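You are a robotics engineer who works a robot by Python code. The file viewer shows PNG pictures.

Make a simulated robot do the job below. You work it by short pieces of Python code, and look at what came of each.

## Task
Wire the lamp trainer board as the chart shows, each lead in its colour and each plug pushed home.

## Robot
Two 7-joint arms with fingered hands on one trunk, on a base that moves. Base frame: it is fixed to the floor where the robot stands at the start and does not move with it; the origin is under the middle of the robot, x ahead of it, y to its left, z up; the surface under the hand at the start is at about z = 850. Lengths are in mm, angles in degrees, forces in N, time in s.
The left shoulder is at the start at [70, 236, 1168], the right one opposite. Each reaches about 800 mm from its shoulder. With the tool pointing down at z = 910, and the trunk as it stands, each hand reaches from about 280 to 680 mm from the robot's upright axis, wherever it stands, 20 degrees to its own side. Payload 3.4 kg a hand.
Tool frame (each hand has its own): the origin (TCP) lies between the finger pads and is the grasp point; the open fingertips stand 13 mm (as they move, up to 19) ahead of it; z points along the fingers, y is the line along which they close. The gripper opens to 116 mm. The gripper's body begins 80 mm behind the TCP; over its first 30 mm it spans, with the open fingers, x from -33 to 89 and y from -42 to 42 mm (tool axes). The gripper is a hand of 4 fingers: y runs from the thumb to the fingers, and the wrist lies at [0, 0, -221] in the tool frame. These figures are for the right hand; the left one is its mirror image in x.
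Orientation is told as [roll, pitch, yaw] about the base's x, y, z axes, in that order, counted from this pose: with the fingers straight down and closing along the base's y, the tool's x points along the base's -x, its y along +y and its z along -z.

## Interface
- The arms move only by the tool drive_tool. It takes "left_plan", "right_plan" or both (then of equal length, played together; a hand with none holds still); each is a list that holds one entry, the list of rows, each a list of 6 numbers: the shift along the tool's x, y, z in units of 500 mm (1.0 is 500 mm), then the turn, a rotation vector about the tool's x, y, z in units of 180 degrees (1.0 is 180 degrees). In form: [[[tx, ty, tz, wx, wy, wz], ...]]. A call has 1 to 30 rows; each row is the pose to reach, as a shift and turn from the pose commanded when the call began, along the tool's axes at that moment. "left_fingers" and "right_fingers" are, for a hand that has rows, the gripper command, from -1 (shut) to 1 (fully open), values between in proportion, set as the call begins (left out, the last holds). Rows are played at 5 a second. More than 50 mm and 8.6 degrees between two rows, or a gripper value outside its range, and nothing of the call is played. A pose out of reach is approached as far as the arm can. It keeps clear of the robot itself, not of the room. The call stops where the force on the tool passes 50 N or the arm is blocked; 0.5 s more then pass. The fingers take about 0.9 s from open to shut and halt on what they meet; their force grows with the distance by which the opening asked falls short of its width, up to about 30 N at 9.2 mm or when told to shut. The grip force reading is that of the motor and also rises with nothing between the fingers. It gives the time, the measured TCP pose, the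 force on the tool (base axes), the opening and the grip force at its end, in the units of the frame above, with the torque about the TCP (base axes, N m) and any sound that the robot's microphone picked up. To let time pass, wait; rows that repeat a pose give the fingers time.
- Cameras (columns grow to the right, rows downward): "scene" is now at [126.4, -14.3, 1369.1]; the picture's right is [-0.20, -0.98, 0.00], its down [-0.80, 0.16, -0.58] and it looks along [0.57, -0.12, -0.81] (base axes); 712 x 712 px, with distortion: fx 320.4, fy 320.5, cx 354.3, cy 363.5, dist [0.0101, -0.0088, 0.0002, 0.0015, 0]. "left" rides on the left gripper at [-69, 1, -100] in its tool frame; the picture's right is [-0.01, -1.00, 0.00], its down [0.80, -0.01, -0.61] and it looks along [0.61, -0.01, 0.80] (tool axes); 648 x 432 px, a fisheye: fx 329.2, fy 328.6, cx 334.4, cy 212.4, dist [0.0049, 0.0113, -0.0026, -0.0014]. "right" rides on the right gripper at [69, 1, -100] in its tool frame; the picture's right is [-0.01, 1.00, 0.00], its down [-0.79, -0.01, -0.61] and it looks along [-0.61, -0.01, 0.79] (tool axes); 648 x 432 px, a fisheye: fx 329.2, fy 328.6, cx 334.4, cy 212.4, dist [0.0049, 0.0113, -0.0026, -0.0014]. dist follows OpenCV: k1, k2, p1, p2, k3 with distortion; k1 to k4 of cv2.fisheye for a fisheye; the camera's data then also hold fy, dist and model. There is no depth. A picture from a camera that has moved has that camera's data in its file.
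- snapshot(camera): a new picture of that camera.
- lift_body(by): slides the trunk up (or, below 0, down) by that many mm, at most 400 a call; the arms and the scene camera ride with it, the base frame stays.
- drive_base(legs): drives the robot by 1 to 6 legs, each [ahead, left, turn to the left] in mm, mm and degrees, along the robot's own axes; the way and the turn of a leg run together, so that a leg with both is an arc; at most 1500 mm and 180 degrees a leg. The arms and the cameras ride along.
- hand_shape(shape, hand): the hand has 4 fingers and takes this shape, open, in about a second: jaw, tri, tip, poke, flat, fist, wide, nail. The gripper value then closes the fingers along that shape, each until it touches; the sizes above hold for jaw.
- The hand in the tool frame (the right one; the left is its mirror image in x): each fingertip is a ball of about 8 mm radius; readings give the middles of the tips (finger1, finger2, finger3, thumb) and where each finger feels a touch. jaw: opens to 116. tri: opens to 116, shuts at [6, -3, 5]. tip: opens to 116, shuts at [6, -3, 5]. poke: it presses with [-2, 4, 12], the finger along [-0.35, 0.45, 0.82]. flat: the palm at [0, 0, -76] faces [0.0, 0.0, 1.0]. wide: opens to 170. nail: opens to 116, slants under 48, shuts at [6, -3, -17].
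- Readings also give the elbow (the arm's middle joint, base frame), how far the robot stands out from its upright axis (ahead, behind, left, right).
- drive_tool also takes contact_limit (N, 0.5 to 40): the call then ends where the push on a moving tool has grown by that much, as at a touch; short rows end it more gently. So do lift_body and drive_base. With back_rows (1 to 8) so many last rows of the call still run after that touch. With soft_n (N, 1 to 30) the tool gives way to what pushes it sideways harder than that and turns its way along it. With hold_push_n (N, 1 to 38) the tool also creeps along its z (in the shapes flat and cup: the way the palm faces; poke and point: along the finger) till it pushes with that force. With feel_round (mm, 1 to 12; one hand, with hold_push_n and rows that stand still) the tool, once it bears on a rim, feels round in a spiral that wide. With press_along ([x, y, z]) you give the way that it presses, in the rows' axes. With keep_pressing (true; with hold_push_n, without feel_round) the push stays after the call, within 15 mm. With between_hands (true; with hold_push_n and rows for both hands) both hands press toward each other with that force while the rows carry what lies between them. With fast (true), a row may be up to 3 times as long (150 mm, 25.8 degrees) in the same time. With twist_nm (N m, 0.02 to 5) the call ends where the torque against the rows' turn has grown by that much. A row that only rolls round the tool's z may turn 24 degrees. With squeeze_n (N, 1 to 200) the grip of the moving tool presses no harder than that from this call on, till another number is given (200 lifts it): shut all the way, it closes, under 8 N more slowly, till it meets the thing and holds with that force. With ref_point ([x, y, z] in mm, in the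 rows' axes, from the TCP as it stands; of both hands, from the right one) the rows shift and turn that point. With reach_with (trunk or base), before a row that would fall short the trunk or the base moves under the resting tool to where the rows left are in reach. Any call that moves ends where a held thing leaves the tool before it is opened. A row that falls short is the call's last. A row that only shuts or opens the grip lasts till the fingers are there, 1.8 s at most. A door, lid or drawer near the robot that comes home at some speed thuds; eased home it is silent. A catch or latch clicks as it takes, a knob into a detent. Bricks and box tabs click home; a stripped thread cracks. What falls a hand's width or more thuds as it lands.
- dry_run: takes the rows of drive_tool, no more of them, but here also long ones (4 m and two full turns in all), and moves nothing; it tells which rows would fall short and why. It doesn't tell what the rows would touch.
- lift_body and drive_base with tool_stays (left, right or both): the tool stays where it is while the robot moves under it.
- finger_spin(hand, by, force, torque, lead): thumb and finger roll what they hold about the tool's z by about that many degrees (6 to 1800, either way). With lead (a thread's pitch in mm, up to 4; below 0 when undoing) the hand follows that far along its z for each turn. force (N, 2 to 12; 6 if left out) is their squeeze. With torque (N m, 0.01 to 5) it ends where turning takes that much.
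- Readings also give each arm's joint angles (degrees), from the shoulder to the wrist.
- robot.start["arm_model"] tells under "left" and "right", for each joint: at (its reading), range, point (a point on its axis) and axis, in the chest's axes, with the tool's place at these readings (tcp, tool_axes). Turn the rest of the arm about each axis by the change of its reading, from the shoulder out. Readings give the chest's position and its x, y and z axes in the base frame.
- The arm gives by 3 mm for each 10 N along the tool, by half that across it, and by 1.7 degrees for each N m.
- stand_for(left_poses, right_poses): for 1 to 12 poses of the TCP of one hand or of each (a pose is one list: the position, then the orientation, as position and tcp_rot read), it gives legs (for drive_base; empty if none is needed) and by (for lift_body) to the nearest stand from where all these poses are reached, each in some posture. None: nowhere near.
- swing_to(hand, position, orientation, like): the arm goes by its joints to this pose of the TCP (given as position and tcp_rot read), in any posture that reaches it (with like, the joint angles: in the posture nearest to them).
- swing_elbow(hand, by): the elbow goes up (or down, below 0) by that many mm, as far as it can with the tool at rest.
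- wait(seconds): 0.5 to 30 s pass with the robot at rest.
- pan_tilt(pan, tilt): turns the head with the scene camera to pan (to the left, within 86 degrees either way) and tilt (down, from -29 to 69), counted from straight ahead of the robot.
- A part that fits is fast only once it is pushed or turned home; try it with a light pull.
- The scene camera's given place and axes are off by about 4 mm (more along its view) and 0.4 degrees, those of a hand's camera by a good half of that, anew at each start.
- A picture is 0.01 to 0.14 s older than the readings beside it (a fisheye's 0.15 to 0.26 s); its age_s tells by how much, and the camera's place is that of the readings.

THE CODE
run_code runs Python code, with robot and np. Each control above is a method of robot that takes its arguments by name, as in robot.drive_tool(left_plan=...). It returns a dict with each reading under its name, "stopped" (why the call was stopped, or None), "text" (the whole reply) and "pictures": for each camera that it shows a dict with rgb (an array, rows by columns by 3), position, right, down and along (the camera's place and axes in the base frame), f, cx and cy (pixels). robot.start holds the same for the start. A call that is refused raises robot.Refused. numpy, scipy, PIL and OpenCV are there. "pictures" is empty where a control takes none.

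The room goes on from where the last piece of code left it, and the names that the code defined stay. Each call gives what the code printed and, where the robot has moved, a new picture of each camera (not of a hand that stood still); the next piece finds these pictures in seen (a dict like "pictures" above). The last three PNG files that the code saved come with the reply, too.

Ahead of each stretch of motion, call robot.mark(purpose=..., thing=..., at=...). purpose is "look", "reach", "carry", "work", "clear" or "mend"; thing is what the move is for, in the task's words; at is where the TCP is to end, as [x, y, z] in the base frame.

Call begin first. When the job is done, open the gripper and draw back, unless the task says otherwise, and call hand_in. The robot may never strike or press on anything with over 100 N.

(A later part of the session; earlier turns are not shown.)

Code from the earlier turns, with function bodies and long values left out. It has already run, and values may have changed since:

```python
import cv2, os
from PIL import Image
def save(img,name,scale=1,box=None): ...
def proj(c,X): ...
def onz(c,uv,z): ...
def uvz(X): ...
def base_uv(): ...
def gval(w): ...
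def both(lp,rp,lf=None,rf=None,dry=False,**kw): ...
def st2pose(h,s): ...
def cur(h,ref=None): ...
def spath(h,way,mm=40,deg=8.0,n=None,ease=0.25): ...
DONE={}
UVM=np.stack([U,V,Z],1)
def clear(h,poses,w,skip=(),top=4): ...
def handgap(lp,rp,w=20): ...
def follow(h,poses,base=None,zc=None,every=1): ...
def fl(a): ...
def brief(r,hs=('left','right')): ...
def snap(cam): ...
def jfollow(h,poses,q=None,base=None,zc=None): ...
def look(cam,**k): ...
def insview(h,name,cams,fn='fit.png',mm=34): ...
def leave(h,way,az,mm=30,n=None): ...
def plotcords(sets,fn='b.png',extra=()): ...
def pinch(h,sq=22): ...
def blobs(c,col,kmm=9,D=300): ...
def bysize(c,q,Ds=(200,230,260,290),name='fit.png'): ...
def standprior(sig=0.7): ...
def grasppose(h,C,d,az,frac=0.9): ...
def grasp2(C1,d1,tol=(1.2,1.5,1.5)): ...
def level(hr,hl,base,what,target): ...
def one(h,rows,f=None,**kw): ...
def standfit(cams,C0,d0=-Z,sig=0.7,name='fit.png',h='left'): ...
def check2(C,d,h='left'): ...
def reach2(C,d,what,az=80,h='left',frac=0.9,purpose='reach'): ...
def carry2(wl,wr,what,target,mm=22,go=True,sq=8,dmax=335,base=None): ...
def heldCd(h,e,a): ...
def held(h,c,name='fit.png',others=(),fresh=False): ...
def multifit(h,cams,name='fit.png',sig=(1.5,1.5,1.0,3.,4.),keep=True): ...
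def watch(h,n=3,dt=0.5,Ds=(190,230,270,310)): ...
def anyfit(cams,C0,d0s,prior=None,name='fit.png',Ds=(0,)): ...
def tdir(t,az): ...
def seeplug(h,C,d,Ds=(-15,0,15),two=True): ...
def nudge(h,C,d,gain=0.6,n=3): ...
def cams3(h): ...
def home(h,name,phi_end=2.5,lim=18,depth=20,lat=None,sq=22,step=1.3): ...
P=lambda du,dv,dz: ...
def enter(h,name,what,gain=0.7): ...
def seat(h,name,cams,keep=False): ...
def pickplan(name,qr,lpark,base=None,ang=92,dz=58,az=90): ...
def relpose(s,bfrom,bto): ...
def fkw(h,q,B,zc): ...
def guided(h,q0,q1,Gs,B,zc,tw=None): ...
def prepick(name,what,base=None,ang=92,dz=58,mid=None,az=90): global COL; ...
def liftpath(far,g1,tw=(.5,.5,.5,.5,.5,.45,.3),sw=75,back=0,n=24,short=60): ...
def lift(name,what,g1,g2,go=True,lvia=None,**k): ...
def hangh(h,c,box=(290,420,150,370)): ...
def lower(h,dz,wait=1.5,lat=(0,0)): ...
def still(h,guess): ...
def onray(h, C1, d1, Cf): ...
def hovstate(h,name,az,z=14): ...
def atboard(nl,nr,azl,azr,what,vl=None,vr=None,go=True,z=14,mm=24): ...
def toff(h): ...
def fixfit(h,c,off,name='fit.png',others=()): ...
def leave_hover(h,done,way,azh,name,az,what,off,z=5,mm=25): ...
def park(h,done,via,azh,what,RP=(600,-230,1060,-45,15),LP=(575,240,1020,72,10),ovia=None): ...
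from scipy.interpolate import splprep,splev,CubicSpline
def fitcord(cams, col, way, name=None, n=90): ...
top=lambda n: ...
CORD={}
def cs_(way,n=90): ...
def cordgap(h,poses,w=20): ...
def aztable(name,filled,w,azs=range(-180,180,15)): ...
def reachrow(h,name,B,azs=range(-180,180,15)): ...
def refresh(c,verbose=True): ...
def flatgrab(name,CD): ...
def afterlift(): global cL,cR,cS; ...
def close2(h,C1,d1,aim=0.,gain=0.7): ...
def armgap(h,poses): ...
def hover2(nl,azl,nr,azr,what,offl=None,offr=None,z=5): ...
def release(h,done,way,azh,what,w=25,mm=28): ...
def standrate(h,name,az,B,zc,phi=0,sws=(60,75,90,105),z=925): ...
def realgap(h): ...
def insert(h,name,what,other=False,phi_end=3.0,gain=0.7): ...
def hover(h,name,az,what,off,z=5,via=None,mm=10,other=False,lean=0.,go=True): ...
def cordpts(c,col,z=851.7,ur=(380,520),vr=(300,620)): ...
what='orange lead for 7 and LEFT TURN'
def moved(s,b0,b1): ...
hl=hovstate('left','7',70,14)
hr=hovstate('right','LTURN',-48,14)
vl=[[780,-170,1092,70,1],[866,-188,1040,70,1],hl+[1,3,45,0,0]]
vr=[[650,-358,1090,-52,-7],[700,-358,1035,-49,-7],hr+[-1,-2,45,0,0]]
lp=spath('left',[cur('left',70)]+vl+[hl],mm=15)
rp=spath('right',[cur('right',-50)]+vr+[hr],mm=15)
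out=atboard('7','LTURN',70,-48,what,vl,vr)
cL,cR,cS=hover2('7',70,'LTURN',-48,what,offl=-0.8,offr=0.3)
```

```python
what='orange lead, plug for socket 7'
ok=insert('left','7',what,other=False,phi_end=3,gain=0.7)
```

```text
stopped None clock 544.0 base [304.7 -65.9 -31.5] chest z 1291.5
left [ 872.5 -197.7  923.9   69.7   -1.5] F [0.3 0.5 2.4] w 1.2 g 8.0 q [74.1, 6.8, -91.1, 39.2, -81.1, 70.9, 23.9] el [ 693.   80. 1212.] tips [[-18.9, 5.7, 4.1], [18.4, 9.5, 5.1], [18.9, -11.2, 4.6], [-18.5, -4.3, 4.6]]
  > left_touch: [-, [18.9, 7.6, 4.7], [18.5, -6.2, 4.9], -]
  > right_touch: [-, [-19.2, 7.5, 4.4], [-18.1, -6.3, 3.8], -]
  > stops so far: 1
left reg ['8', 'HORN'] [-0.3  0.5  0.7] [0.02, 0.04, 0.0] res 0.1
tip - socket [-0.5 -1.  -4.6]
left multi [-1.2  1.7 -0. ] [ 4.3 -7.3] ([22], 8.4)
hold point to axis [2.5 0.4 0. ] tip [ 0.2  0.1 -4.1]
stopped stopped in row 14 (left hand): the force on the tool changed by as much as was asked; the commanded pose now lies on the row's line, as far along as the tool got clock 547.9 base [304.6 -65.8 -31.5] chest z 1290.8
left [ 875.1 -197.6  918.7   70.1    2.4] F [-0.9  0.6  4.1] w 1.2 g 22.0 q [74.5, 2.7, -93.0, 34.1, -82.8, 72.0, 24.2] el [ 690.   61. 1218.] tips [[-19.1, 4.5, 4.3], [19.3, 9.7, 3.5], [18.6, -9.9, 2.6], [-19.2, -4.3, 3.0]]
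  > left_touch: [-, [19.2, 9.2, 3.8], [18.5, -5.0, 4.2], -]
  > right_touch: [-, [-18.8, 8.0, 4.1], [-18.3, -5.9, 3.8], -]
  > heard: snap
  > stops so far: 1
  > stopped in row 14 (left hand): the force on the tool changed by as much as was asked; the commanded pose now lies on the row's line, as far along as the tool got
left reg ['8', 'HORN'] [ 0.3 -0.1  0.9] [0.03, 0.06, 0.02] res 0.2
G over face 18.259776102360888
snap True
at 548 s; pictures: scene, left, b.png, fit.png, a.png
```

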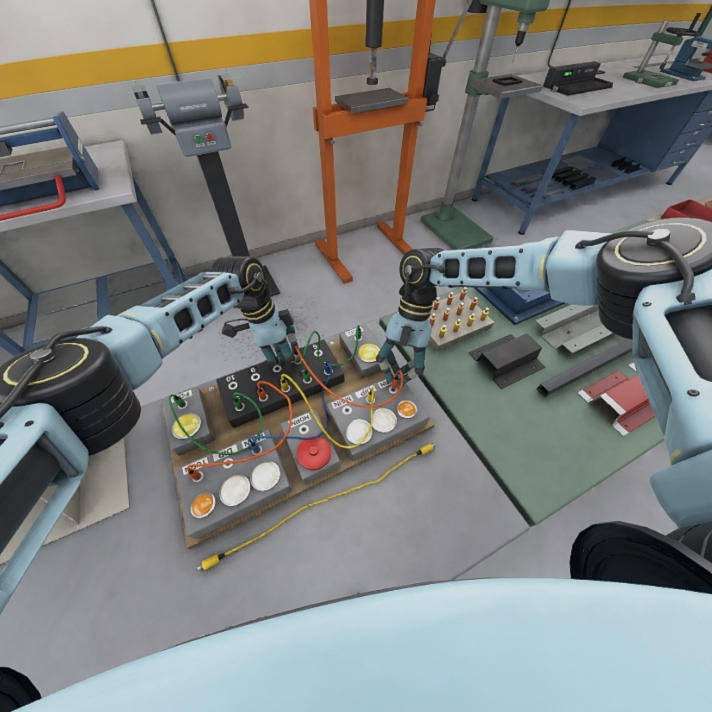

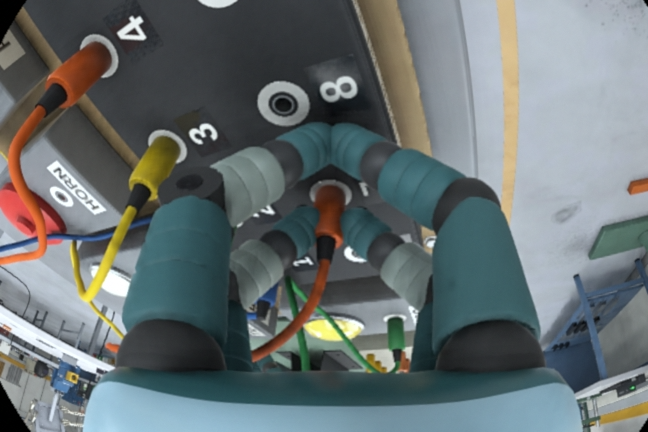

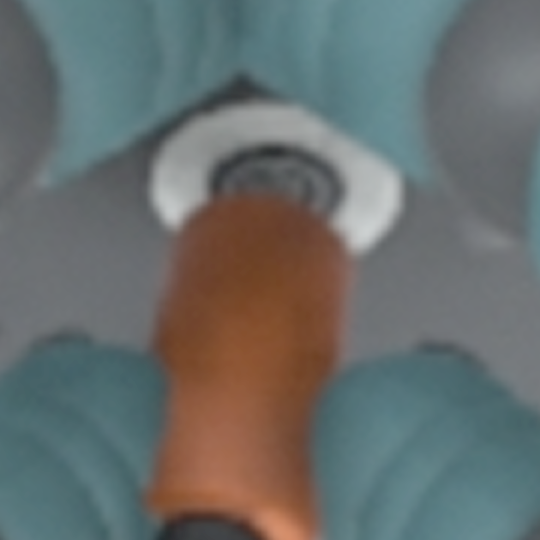

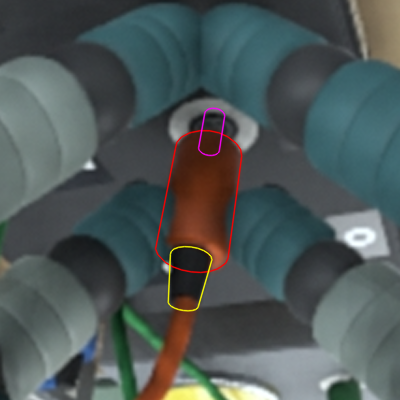

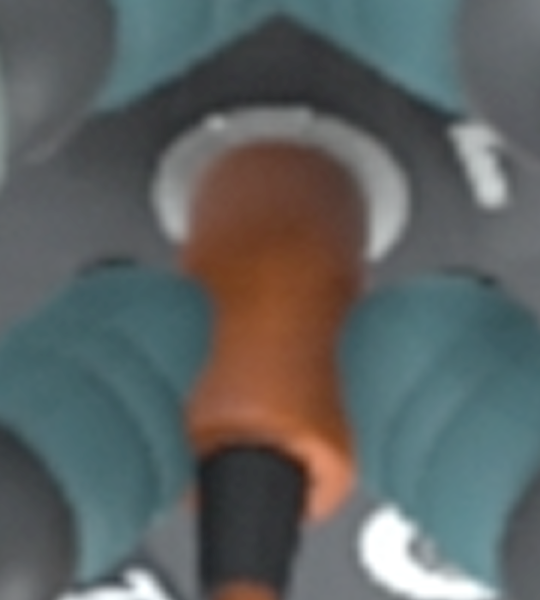

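```python
DONE['7']='o';what='orange lead, plug for LEFT TURN'
cR=look('right');cS=look('scene',verbose=False);print(toff('right'));fixfit('right',cR,0.6,None);e=insview('right','LTURN',[cR,cS],fn='c.png')
if np.hypot(e[0],e[1])<3: ok=insert('right','LTURN',what,other=False,phi_end=3,gain=0.7)
```

```text
right no sockets seen
0.4499999999999993
right fixed-depth fit [0.6 0.4 0.7] [ 7.6 -0.8] ([33], 17.6)
tip - socket [ 2.2 -1.9  7.2] lean [-0.   0.6]
stopped stopped in row 9 (right hand): the force on the tool changed by as much as was asked; the commanded pose now lies on the row's line, as far along as the tool got clock 550.4 base [304.6 -65.8 -31.5] chest z 1291.6
right [ 709.6 -352.6  929.9  -47.9   -8.1] F [-0.1  0.3 -0.6] w 3.7 g 8.4 q [90.2, 31.7, -121.8, 70.0, -55.7, 71.1, -31.3] el [ 521. -491. 1280.] tips [[19.0, 5.4, 4.1], [-18.7, 13.0, 4.4], [-18.3, -12.4, 4.3], [19.6, -6.7, 4.2]]
  > left_touch: [-, [18.6, 9.0, 3.3], [18.5, -5.4, 4.1], -]
  > right_touch: [-, [-19.3, 8.2, 4.1], [-18.0, -6.1, 4.1], -]
  > stops so far: 1
  > stopped in row 9 (right hand): the force on the tool changed by as much as was asked; the commanded pose now lies on the row's line, as far along as the tool got
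right no sockets seen
tip - socket [ 2.3  0.3 -1.2]
right multi [-0.7  0.4  1.7] [ 9.4 -0.8] ([33], 19.0)
hold point to axis [-1.4 -1.1  0. ] tip [ 2.   0.7 -2. ]
stopped stopped in row 16 (right hand): the force on the tool changed by as much as was asked; the commanded pose now lies on the row's line, as far along as the tool got clock 554.0 base [304.7 -65.9 -31.5] chest z 1291.5
right [ 708.8 -352.4  920.7  -47.8    2.4] F [0.5 1.1 5. ] w 3.5 g 22.0 q [95.0, 33.7, -126.0, 82.1, -66.2, 61.6, -20.1] el [ 512. -500. 1293.] tips [[19.3, 4.3, 4.0], [-18.9, 11.5, 3.2], [-19.3, -10.8, 4.2], [19.4, -6.6, 3.1]]
  > left_touch: [-, [19.2, 7.5, 3.8], [19.9, -4.8, 4.4], -]
  > right_touch: [-, [-18.9, 6.5, 3.7], [-18.1, -6.0, 3.5], -]
  > heard: snap
  > stops so far: 1
  > stopped in row 16 (right hand): the force on the tool changed by as much as was asked; the commanded pose now lies on the row's line, as far along as the tool got
right no sockets seen
G over face 21.378970852580096
snap True
at 554 s; pictures: scene, right, b.png, fit.png, a.png
```

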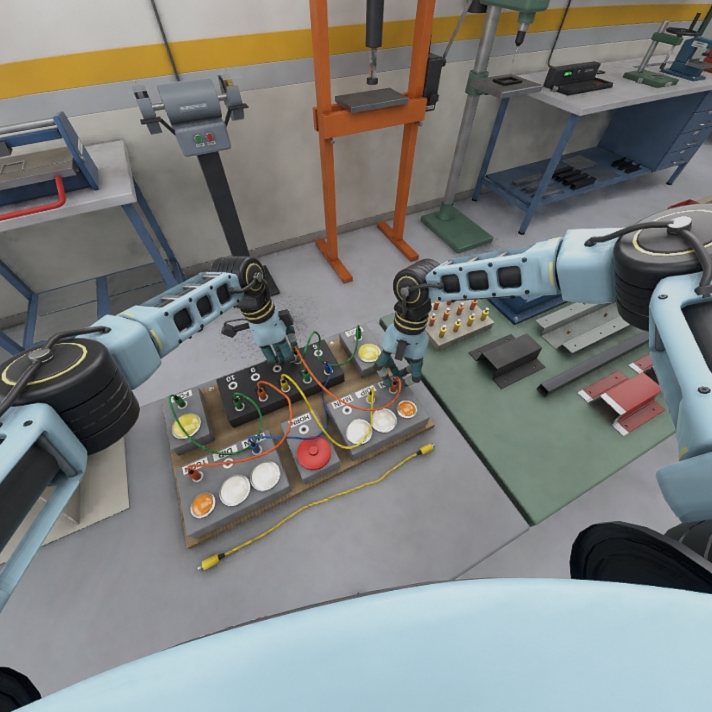

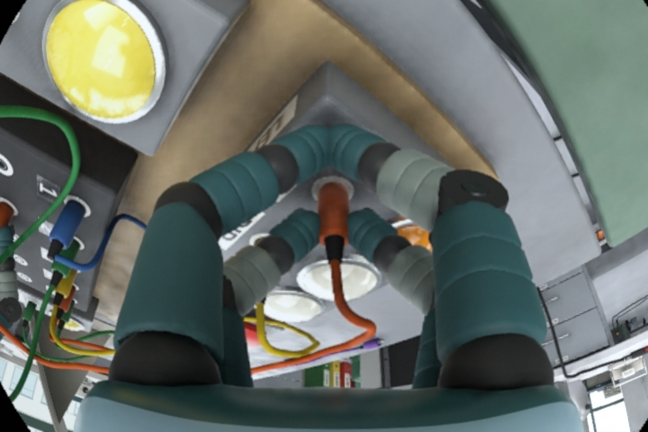

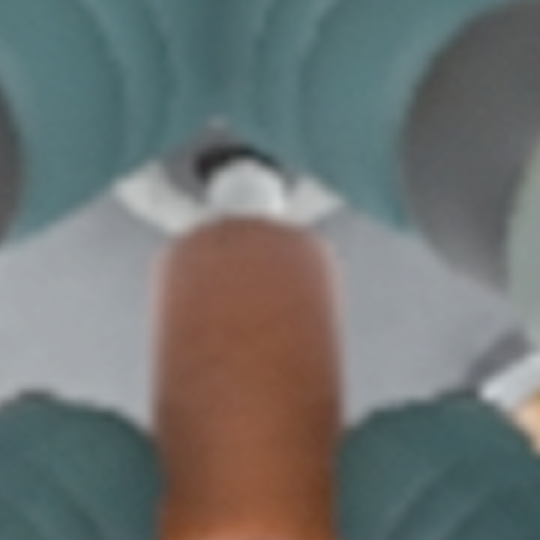

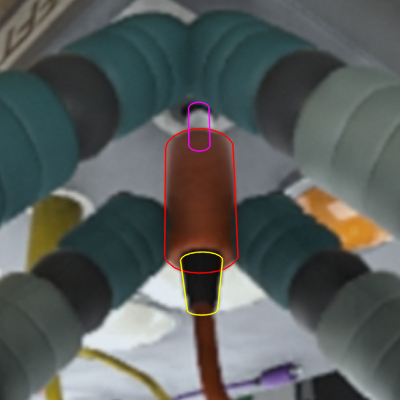

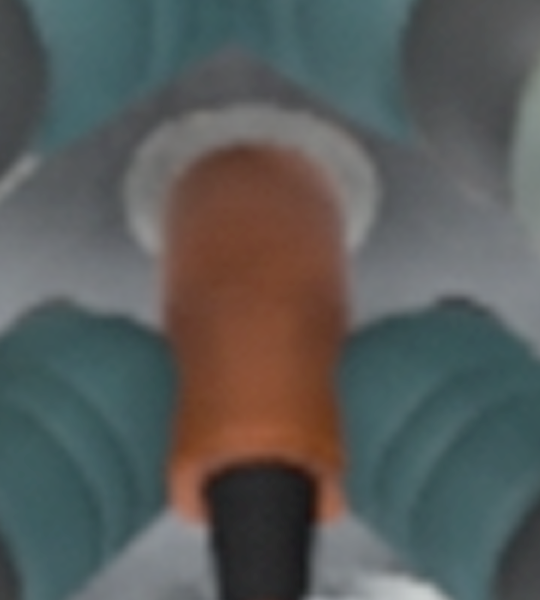

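```python
DONE['LTURN']='o'
def park2(wl,wr,azl,azr,what,b1=None,go=True,mm=34,w=25):
    snap('left');snap('right')
    a=leave('left',wl,azl,mm=mm);c=leave('right',wr,azr,mm=mm);n=max(len(a),len(c))
    if len(a)<n: a=leave('left',wl,azl,mm=mm,n=n-2)
    if len(c)<n: c=leave('right',wr,azr,mm=mm*0.7);c=c+[c[-1]]*(n-len(c)) if len(c)<=n else leave('right',wr,azr,mm=mm,n=n-2)
    cl=clear('left',a[2:],w,top=3);cr=clear('right',c[2:],w,top=3);hg=handgap(a,c);t=both(a,c,dry=True).split('\n')[0]
    print(n,cl,cr,hg,armgap('left',a),t);print(follow('left',a));print(follow('right',c));print(cordgap('left',a[3:]),cordgap('right',c[3:]))
    if b1 is not None:
        b0=np.array(base_uv());b1=np.array(b1,float)
        for h,s in(('left',wl[-1]),('right',wr[-1])):
            ps=[st2pose(h,moved(s,b0,b0+(b1-b0)*t)) for t in np.linspace(0,1,25)];print(h,'on the drive',moved(s,b0,b1),clear(h,ps,w,top=2))
    park2.q=jfollow('right',c)[-1][0]
    if not go or cl[0][0]<2 or cr[0][0]<2 or hg[0]<25 or not(t.startswith('every') or 'other arm' in t): print('NOT MOVED');return
    robot.mark(purpose='clear',thing=what,at=fl(a[-1][0]))
    r=both(a,c,lf=gval(w),rf=gval(w));brief(r);return True
wl=[[882,-178,1005,70,2],[800,-40,1065,66,3],[700,100,1040,62,4],[668,165,995,60,5]]
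wr=[[715,-372,1000,-50,4],[650,-360,1060,-55,10],[585,-320,1065,-58,15]]
park2(wl,wr,70,-48,what,b1=(209,277,-16),go=False)
```

```text
19 [(-7.6, 'chart', 'cam', 13), (16.8, 'plug7', 'Btip', 0), (31.8, 'fuse', 'Atip', 0)] [(13.2, 'plugLTURN', 'Btip', 0), (30.6, 'fogL', 'Atip', 0), (31.3, 'hlL', 'Atip', 0)] (158, 'Bfin', 'Bfin', 0) 68 every row is in reach
end q [ 81. 102. -99. 133. -91.  73.  15.] elbow [ 479.  414. 1292.] maxerr 0.0 min margin 11 low elbow 1218
end q [ 127.   54. -129.  132.  -79.   71.   22.] elbow [ 403. -553. 1386.] maxerr 0.0 min margin 12 low elbow 1294
{'y3': (54, 'Bfin'), 'b1': (91, 'Btip'), 'g2': (43, 'Bfin'), 'o4': (56, 'Afin')} {'y3': (59, 'Btip'), 'b1': (120, 'Bfin'), 'g2': (86, 'Afin'), 'o4': (199, 'Bfin')}
left on the drive [497.4 596.6 995.   75.5   5. ] [(20.7, 'chart', 'cam', 0), (99.8, 'plugRTURN', 'Btip', 0)]
right on the drive [ 547.1  107.  1065.   -42.5   15. ] [(137.6, 'plugLTURN', 'Atip', 0), (138.3, 'plugLDIP', 'Atip', 2)]
NOT MOVED
at 554 s; pictures: scene
```

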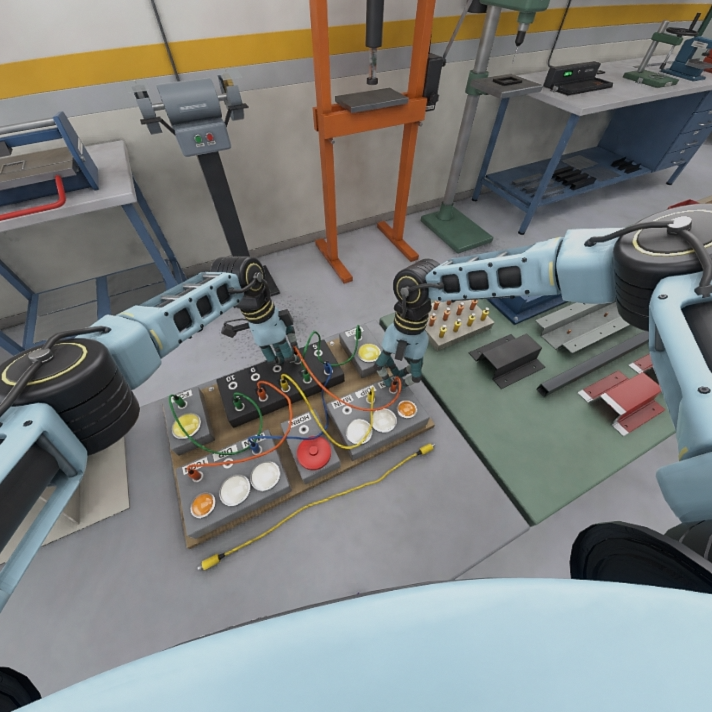

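```python
for wl in ([[882,-178,1005,70,2],[800,-50,1060,88,2],[722,62,1035,104,2],[680,150,1005,96,3],[662,205,972,80,5]],
           [[882,-178,1005,70,2],[800,-50,1060,90,0],[718,62,1032,106,-3],[675,155,1000,96,0],[660,210,970,80,3]]):
    park2(wl,wr,70,-48,what,b1=(209,277,-16),go=False)
b0=np.array(base_uv());b1=np.array([209,277,-16.]);lpk=moved(wl[-1],b0,b1)-[b1[0]-b0[0],b1[1]-b0[1],0,0,0]
pickplan('bB_L',park2.q,lpk)
```

```text
20 [(17.0, 'plug7', 'Btip', 0), (33.0, 'fuse', 'Atip', 0), (34.1, 'chart', 'palm', 13)] [(13.2, 'plugLTURN', 'Btip', 0), (30.6, 'fogL', 'Atip', 0), (31.3, 'hlL', 'Atip', 0)] (158, 'Bfin', 'Bfin', 0) 68 every row is in reach
end q [  78.  112. -103.  133.  -94.   66.   25.] elbow [ 434.  417. 1301.] maxerr 0.0 min margin 5 low elbow 1218
end q [ 127.   54. -129.  132.  -79.   71.   22.] elbow [ 403. -553. 1386.] maxerr 0.0 min margin 12 low elbow 1294
{'y3': (55, 'Bfin'), 'b1': (90, 'Btip'), 'g2': (43, 'Bfin'), 'o4': (49, 'Btip')} {'y3': (59, 'Btip'), 'b1': (120, 'Bfin'), 'g2': (86, 'Afin'), 'o4': (199, 'Bfin')}
left on the drive [481.  633.5 972.   95.5   5. ] [(50.0, 'chart', 'wrist', 0), (107.9, 'table', 'Atip', 0)]
right on the drive [ 547.1  107.  1065.   -42.5   15. ] [(137.6, 'plugLTURN', 'Atip', 0), (138.3, 'plugLDIP', 'Atip', 2)]
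NOT MOVED
20 [(17.1, 'plug7', 'Btip', 0), (33.5, 'fuse', 'Atip', 0), (37.1, 'plug3', 'Bfin', 0)] [(13.2, 'plugLTURN', 'Btip', 0), (30.6, 'fogL', 'Atip', 0), (31.3, 'hlL', 'Atip', 0)] (158, 'Bfin', 'Bfin', 0) 66 every row is in reach
end q [  77.  113. -102.  132.  -91.   64.   21.] elbow [ 429.  417. 1305.] maxerr 0.0 min margin 4 low elbow 1218
end q [ 127.   54. -129.  132.  -79.   71.   22.] elbow [ 403. -553. 1386.] maxerr 0.0 min margin 12 low elbow 1294
{'y3': (55, 'Bfin'), 'b1': (88, 'Btip'), 'g2': (43, 'Bfin'), 'o4': (45, 'Btip')} {'y3': (59, 'Btip'), 'b1': (120, 'Bfin'), 'g2': (86, 'Afin'), 'o4': (199, 'Bfin')}
left on the drive [477.7 637.8 970.   95.5   3. ] [(47.7, 'chart', 'wrist', 0), (104.6, 'table', 'Atip', 22)]
right on the drive [ 547.1  107.  1065.   -42.5   15. ] [(137.6, 'plugLTURN', 'Atip', 0), (138.3, 'plugLDIP', 'Atip', 2)]
NOT MOVED
bB_L (np.float64(208.8518470550681), np.float64(276.9325078263505)) q [  65.   10. -128.  103.  -71.  -26. -139.] 19 [ 521.   14. 1163.] [(46.5, 'table', 'Btip', 16), (48.5, 'bB_L', 'Btip', 20), (69.5, 'p_L', 'palm', 20), (108.5, 'chart', 'cam', 6)] (143, 'Btip', 'Atip', 20) [(106.0, 'table', 'Atip', 0), (156.2, 'bB_L', 'Btip', 0)] at plug [(18.5, 'p_L', 'wrist', 0), (148.6, 'bB_R', 'wrist', 0), (174.0, 'yB_L', 'wrist', 0), (184.8, 'plate', 'wrist', 0)]
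at 554 s; pictures: scene
```

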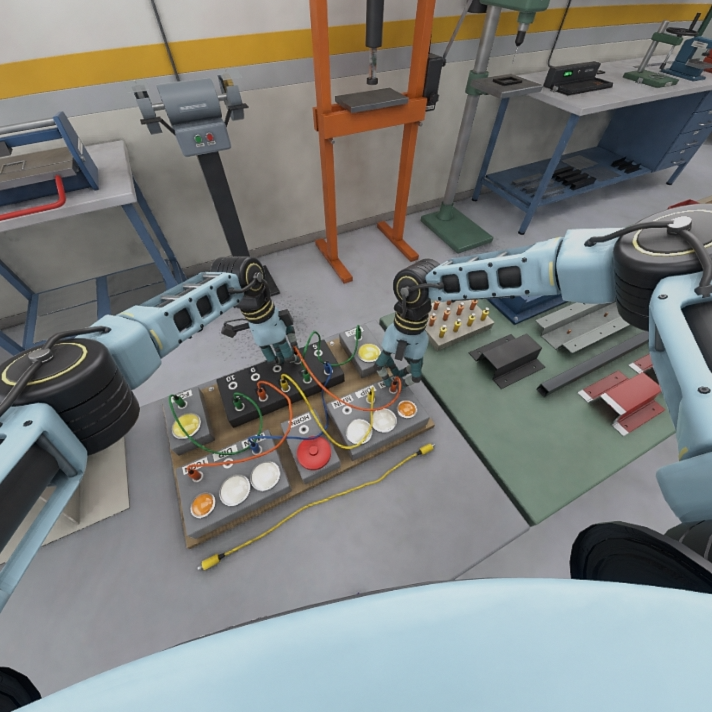

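```python
what='orange lead, plugs in 7 and LEFT TURN'
if park2(wl,wr,70,-48,what,b1=(209,277,-16),mm=30):
    cS=look('scene');cL=look('left');cR=look('right');save(cS['rgb'],'s.png',4,(160,290,460,500));print(realgap('left'))
```

```text
22 [(16.4, 'plug7', 'Btip', 0), (29.8, 'fuse', 'Atip', 0), (35.1, 'plug3', 'Bfin', 0)] [(12.6, 'plugLTURN', 'Btip', 0), (29.6, 'fogL', 'Atip', 0), (29.7, 'hlL', 'Atip', 0)] (158, 'Bfin', 'Bfin', 0) 66 every row is in reach
end q [  77.  113. -102.  132.  -91.   64.   21.] elbow [ 429.  417. 1305.] maxerr 0.0 min margin 4 low elbow 1218
end q [ 127.   54. -129.  132.  -79.   71.   22.] elbow [ 403. -553. 1386.] maxerr 0.0 min margin 12 low elbow 1294
{'y3': (51, 'Bfin'), 'b1': (88, 'Btip'), 'g2': (43, 'Bfin'), 'o4': (46, 'Btip')} {'y3': (58, 'Btip'), 'b1': (118, 'Bfin'), 'g2': (84, 'Afin'), 'o4': (198, 'Bfin')}
left on the drive [477.7 637.8 970.   95.5   3. ] [(47.7, 'chart', 'wrist', 0), (104.6, 'table', 'Atip', 22)]
right on the drive [ 547.1  107.  1065.   -42.5   15. ] [(137.6, 'plugLTURN', 'Atip', 0), (138.3, 'plugLDIP', 'Atip', 2)]
stopped None clock 559.9 base [304.7 -65.9 -31.5] chest z 1293.2
left [660.2 209.8 967.   80.4   2.9] F [ 0.3 -0.1 -0.8] w 24.7 g 0.1 q [76.5, 112.4, -102.5, 132.0, -91.5, 63.2, 22.1] el [ 428.  417. 1304.] tips [[-19.6, 20.1, 4.7], [19.3, 21.2, 5.3], [19.2, -20.7, 5.1], [-19.1, -19.9, 5.1]]
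right [ 584.6 -320.9 1061.6  -58.1   15.6] F [-0.3 -0.4 -0.7] w 25.4 g 0.0 q [123.7, 56.5, -125.6, 133.9, -81.8, 73.4, 23.6] el [ 403. -559. 1374.] tips [[18.6, 20.0, 5.2], [-19.1, 21.2, 3.4], [-19.1, -21.0, 5.4], [18.6, -20.1, 5.5]]
  > stops so far: 1
scene reg ['6', '8', '9', '10', 'HORN', 'LMAIN'] [-0.1 -0.1  0. ] [-0.01, 0.01, 0.01] res 0.1
left no sockets seen
right reg ['6', '8', '10', 'LMAIN'] [-2.9  0.2 -0.3] [0.04, 0.08, 0.04] res 0.4
(65, array([ 671.,  275., 1184.]), array([ 428.,  417., 1304.]))
at 560 s; pictures: scene, right, left, s.png
```

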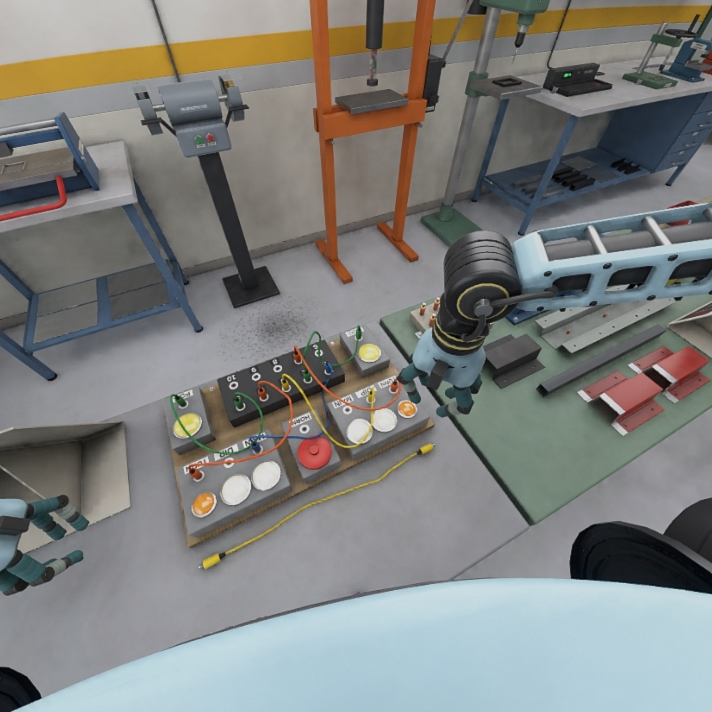

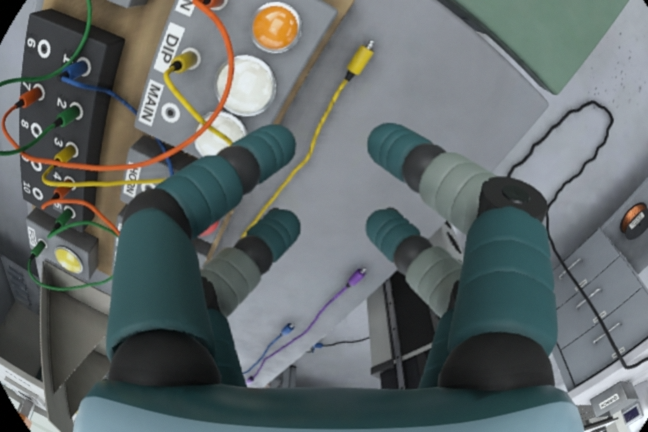

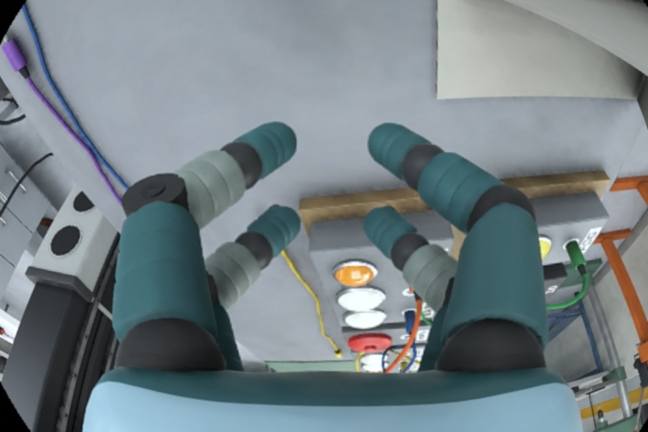

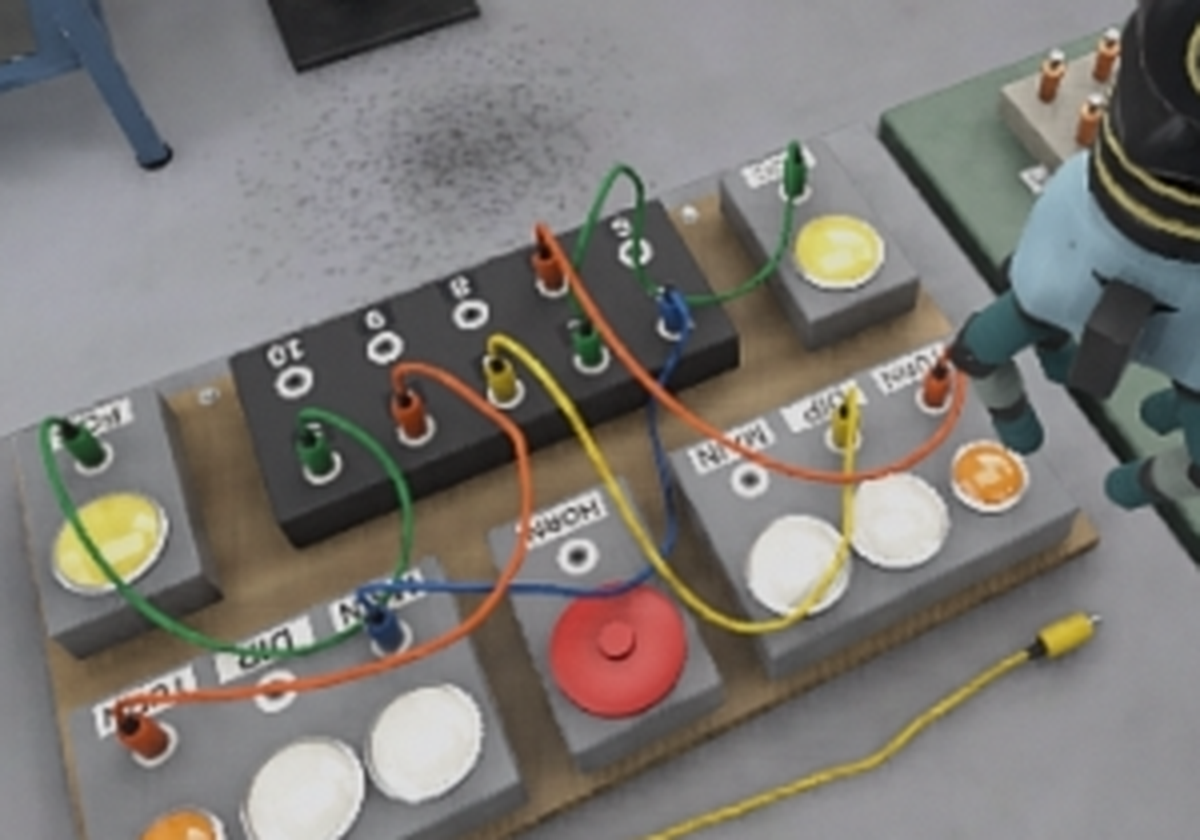

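```python
VIEW1=(cS,cR,cL)
for k,v in CORD.items(): print(k,v.shape,v[::max(1,len(v)//8)].round().astype(int).tolist())
```

```text
y3 (90, 3) [[814, -148, 937], [789, -156, 965], [746, -172, 952], [705, -182, 939], [661, -191, 928], [629, -223, 926], [635, -260, 937], [675, -282, 956], [707, -298, 943]]
b1 (90, 3) [[814, -248, 937], [790, -227, 912], [760, -214, 884], [713, -198, 890], [682, -172, 912], [672, -139, 938], [680, -98, 965], [698, -58, 981], [708, -51, 944]]
g2 (90, 3) [[814, -198, 937], [815, -199, 983], [831, -219, 1017], [843, -235, 974], [838, -233, 929], [826, -267, 903], [824, -310, 909], [853, -332, 939], [873, -353, 944]]
o4 (90, 3) [[814, -98, 937], [799, -105, 979], [755, -132, 986], [705, -137, 985], [667, -105, 985], [656, -58, 985], [670, -8, 986], [693, 36, 982], [707, 57, 943]]
at 560 s; pictures: none, as the robot has not moved
```

```python
def tz(c,q,z): return uvz(onz(c,(160+q[0]/4,290+q[1]/4),z))
way=[[872,-198,937]]+[tz(cS,q,z) for q,z in (((541,228),968),((600,330),980),((680,415),985),((800,475),988),((900,465),988),((958,400),980))]+[[708,-353,937]]
CORD['o7']=fitcord([cS,cR],'o',way)
way=[[814,-48,937]]+[tz(cS,q,z) for q,z in (((310,412),965),((390,460),975),((405,560),975),((330,645),975),((200,640),975),((90,550),970),((48,430),962))]+[[872,58,937]]
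CORD['g5']=fitcord([cS,cR],'g',way)
for k in('g2','y3','b1','o4'): CORD[k]=fitcord([cS,cR],k[0],CORD[k][[0,8,16,24,33,41,49,57,65,73,81,89]])
def showcords(cams,fn='a.png'):
    ims=[]
    for c in cams:
        s=3;im=cv2.resize(c['rgb'],None,fx=s,fy=s,interpolation=cv2.INTER_CUBIC);allq=[]
        for k,P_ in CORD.items():
            q=(proj(c,P_@UVM.T)+0.5)*s;allq.append(q)
            for x,y in q[::3]: cv2.circle(im,(int(x),int(y)),2,(255,0,255),-1)
        q=np.vstack(allq);x0,y0=np.maximum(q.min(0)-30,0).astype(int);im=im[y0:y0+700,x0:x0+850];o=np.zeros((700,850,3),np.uint8);o[:im.shape[0],:im.shape[1]]=im;ims.append(o)
    Image.fromarray(np.hstack(ims)).save(fn)
showcords([cS,cR]);plotcords(list(CORD.values()))
```

```text
o len 389 [[872, -198, 937], [851, -197, 972], [812, -193, 983], [772, -199, 981], [735, -209, 976], [700, -227, 969], [672, -255, 961], [657, -290, 961], [660, -326, 969], [684, -349, 959]]
g len 463 [[814, -48, 937], [808, -60, 956], [778, -62, 1003], [734, -82, 1009], [712, -58, 966], [728, 8, 925], [748, 34, 925], [775, 50, 941], [816, 56, 964], [851, 59, 960]]
g len 388 [[814, -198, 937], [812, -197, 976], [816, -213, 1013], [841, -238, 1009], [843, -246, 971], [841, -238, 934], [825, -258, 906], [819, -300, 905], [827, -325, 930], [849, -339, 950]]
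y len 437 [[814, -148, 937], [794, -153, 963], [763, -166, 958], [732, -175, 945], [706, -178, 925], [648, -190, 933], [603, -221, 977], [642, -265, 941], [658, -273, 947], [690, -285, 952]]
b len 468 [[814, -248, 937], [795, -244, 919], [778, -227, 890], [727, -203, 881], [699, -196, 902], [688, -175, 893], [711, -170, 852], [728, -144, 820], [722, -147, 828], [709, -150, 855]]
o len 665 [[814, -98, 937], [812, -107, 962], [780, -135, 956], [735, -144, 963], [723, -133, 959], [767, -148, 926], [785, -116, 883], [767, 9, 849], [773, 64, 808], [775, 61, 804]]
at 560 s; pictures: a.png, b.png
```

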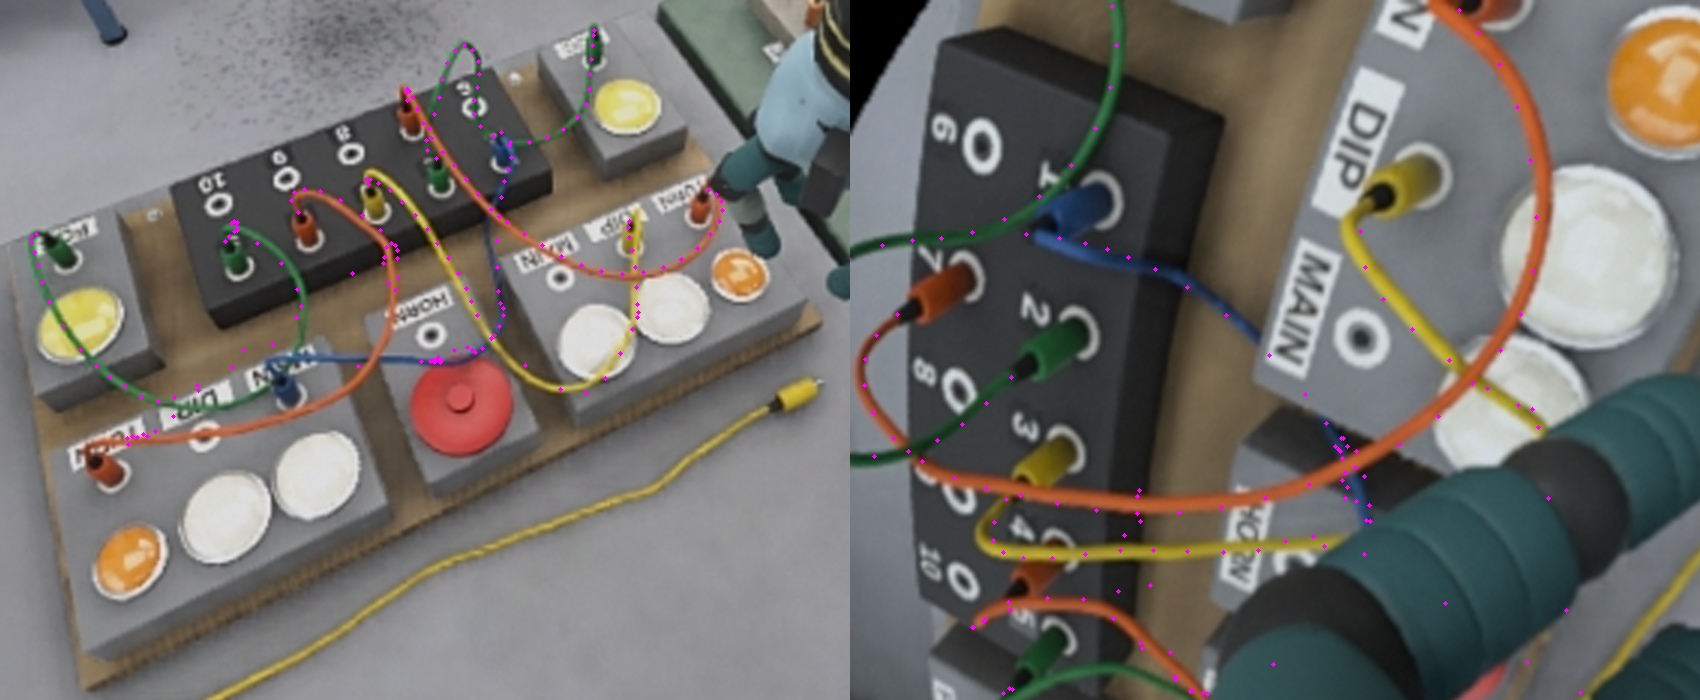

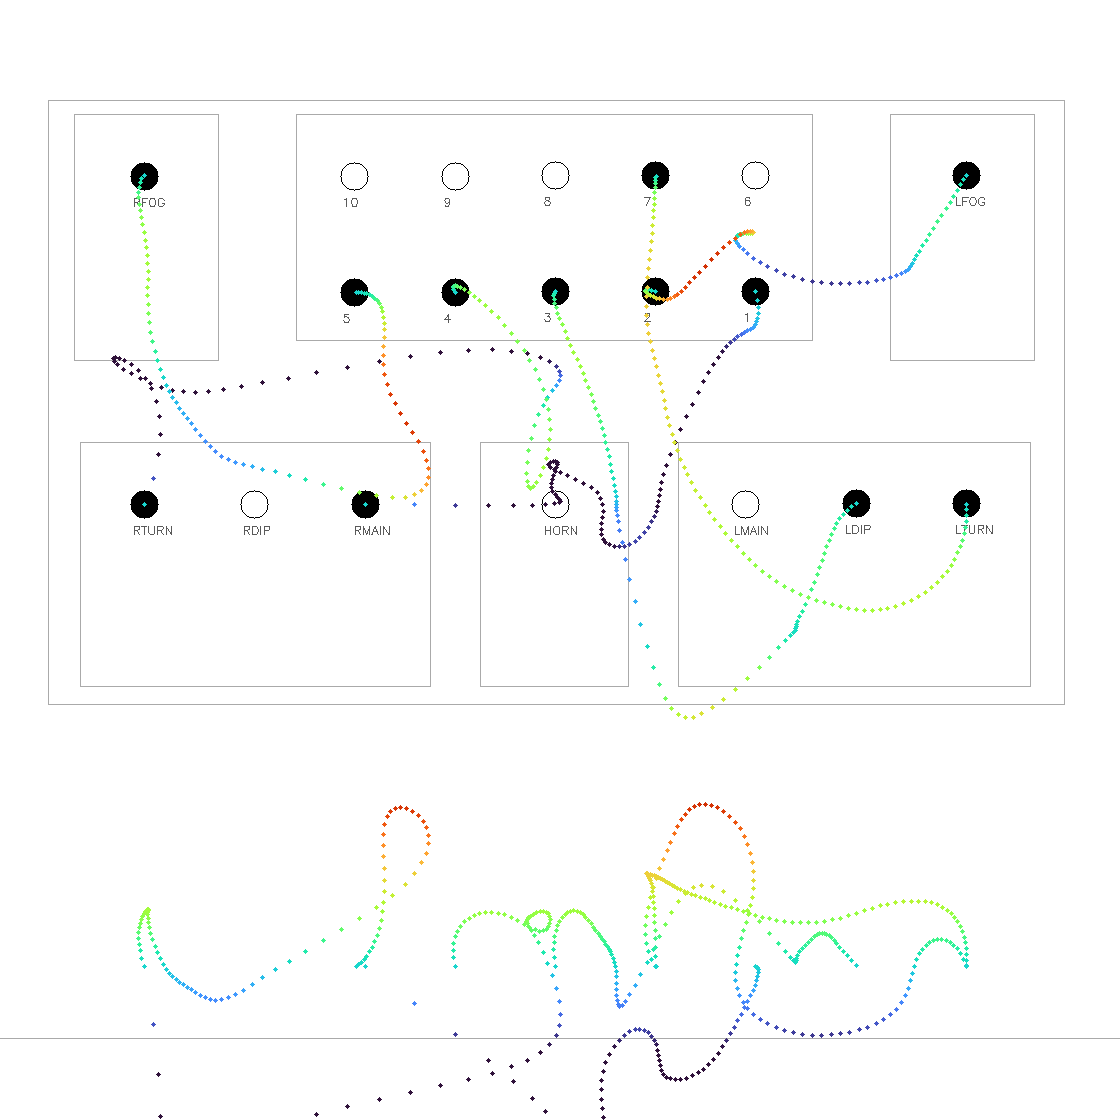

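```python
def spl(way,n=90):
    way=np.array(way,float);t=np.r_[0,np.cumsum(np.linalg.norm(np.diff(way,axis=0),axis=1))];return CubicSpline(t,way)(np.linspace(0,t[-1],n))
CORD['y3']=spl([[814,-148,937],[789,-156,965],[746,-172,952],[705,-182,939],[661,-191,928],[629,-223,926],[635,-260,937],[675,-282,956],[700,-295,956],[708,-298,937]])
CORD['b1']=spl([[814,-248,937],[790,-227,912],[760,-214,884],[713,-198,890],[682,-172,912],[672,-139,938],[680,-98,965],[698,-58,981],[708,-52,937]])
CORD['o4']=spl([[814,-98,937],[799,-105,979],[755,-132,986],[705,-137,985],[667,-105,985],[656,-58,985],[670,-8,986],[693,36,982],[708,58,937]])
CORD['g5']=spl(way)
what='blue lead for 6 and LEFT MAIN'
CD=prepick('bB_L',what)
```

```text
base [208.5 283.2 -15.3]
q [  65.   12. -129.  104.  -72.  -27. -139.] 18 [(48.5, 'bB_L', 'Btip', 20), (49.0, 'table', 'Btip', 16), (69.5, 'p_L', 'palm', 20), (112.2, 'chart', 'cam', 5)] (152, 'Btip', 'Atip', 20)
stopped None clock 565.6 base [208.5 283.2 -15.3] chest z 1292.6
right [444.2 468.6 914.   90.3  90. ] F [0.1 0.1 0.3] w 25.3 g 0.0 q [64.8, 13.7, -127.5, 105.2, -72.7, -25.1, -139.5] el [ 520.   14. 1161.] tips [[18.6, 20.0, 5.2], [-19.1, 21.2, 3.4], [-19.1, -21.0, 5.4], [18.6, -20.1, 5.5]]
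  > stops so far: 1
plug [445.4 498.  857. ] az 90.3 ([43], 16.2)
at 566 s; pictures: scene, right, left, fit.png
```

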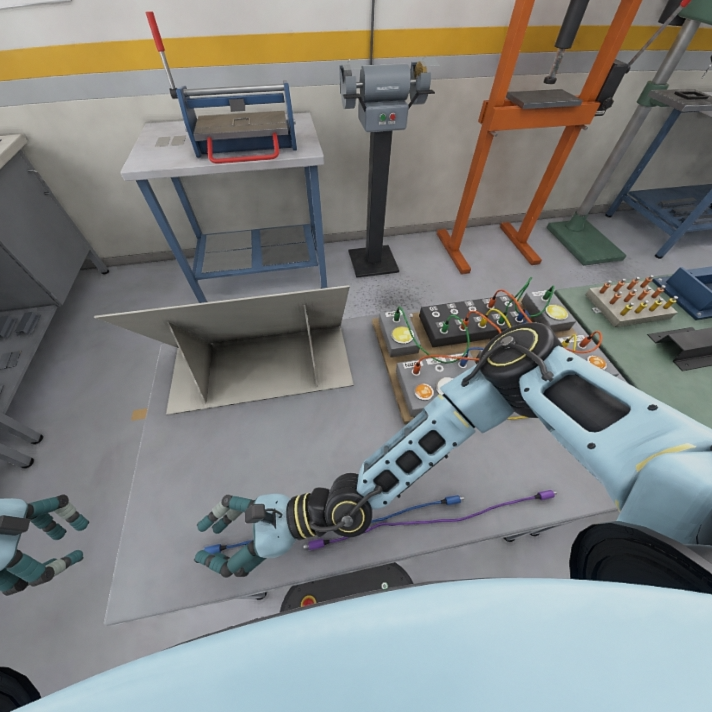

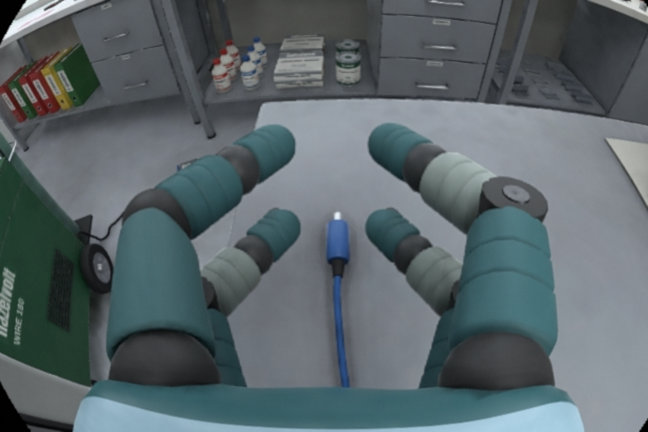

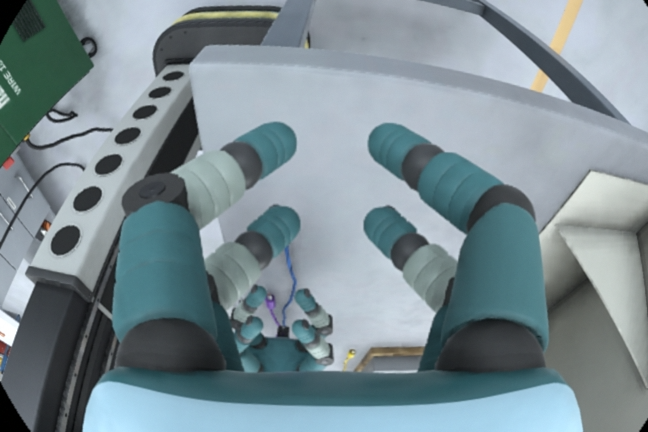

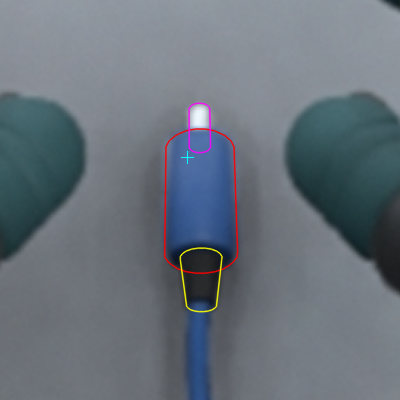

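```python
C,d,ok=flatgrab('bB_L',CD);print(ok,toff('right'))
g1=[510,66,1246,-60,0];g2=[473,156,935,85,0]
if ok: lift('bB_L',what,g1,g2,back=0,lvia=[530,400,965,84,3],go=False)
```

```text
[(7.0, 'table', 'Btip', 4), (24.8, 'p_L', 'wrist', 4), (152.1, 'bB_R', 'wrist', 4)]
plug [444.2 493.2 857. ] az 89.9 ([37], 18.2)
at [445.1 489.6 864.8  90.1  90. ] want [444.2 487.  857. ]
stopped stopped in row 9 (right hand): the force on the tool changed by as much as was asked; the commanded pose now lies on the row's line, as far along as the tool got clock 569.6 base [208.5 283.2 -15.3] chest z 1292.1
right [446.4 487.2 856.9  90.1  89.9] F [ 0.5 -0.8  0.9] w 19.7 g 0.0 q [54.6, 8.4, -126.0, 89.1, -90.0, -24.0, -126.2] el [ 492.   36. 1121.] tips [[18.6, 18.3, 5.2], [-18.2, 18.2, 5.4], [-18.9, -17.9, 5.5], [19.0, -18.0, 3.5]]
  > right_touch: [-, -, [-25.9, -17.8, 6.9], -]
  > stops so far: 1
  > stopped in row 9 (right hand): the force on the tool changed by as much as was asked; the commanded pose now lies on the row's line, as far along as the tool got
plug [445.  495.6 857. ] az 90.8 ([37], 13.0)
in hand [-0.1 -0.7  0.2] [ 0.6 -0.7]
stopped None clock 571.3 base [208.5 283.2 -15.3] chest z 1292.1
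right [446.  487.2 857.   90.1  89.9] F [-0.  -0.2  0.8] w 3.5 g 7.2 q [54.6, 8.3, -126.0, 89.1, -90.0, -24.0, -126.2] el [ 492.   36. 1121.] tips [[18.7, 5.7, 3.6], [-19.4, 12.1, 4.7], [-19.4, -12.4, 4.1], [18.5, -6.5, 3.7]]
  > left_mean force: [0.15, 0.08, -0.1]
  > right_mean force: [0.0, -0.14, 0.68]
  > right_touch: [-, [-19.1, 6.5, 4.7], [-19.7, -7.7, 5.4], -]
  > stops so far: 1
right held: off -0.6 [-0.8 -0.7  0.3] [ 2.3 -1.3] ([23], 8.3)
True -0.3999999999999986
[(81.5, 'table', 'Btip', 0), (100.7, 'p_L', 'palm', 0)] [(67.7, 'table', 'Atip', 27), (97.9, 'p_L', 'Atip', 25)] (121, 'wrist', 'Btip', 27) end q [  69.    7. -101.  110. -117.   70.  100.] elbow [ 530.  531. 1188.] maxerr 0.0 min margin 9 low elbow 1188
[[59.0, 11.0, -124.0, 99.0, -75.0, -22.0, -140.0], [69.0, 29.0, -107.0, 119.0, -70.0, 2.0, -118.0], [77.0, 51.0, -92.0, 134.0, -66.0, 27.0, -97.0], [85.0, 69.0, -76.0, 140.0, -62.0, 54.0, -60.0], [90.0, 81.0, -63.0, 138.0, -58.0, 84.0, -10.0]]
[([452, 478, 941, 91, 90], 422), ([472, 428, 1050, 92, 87], 412), ([487, 335, 1129, 84, 77], 385), ([495, 258, 1164, 59, 60], 365), ([502, 206, 1186, 28, 38], 361), ([502, 155, 1202, -1, 19], 359), ([503, 111, 1209, -26, 6], 359), ([506, 69, 1222, -48, 0], 368), ([510, 66, 1246, -60, 0], 393)]
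every row is in reach
every row is in reach
NOT MOVED
at 571 s; pictures: scene, right, fit.png, a.png
```

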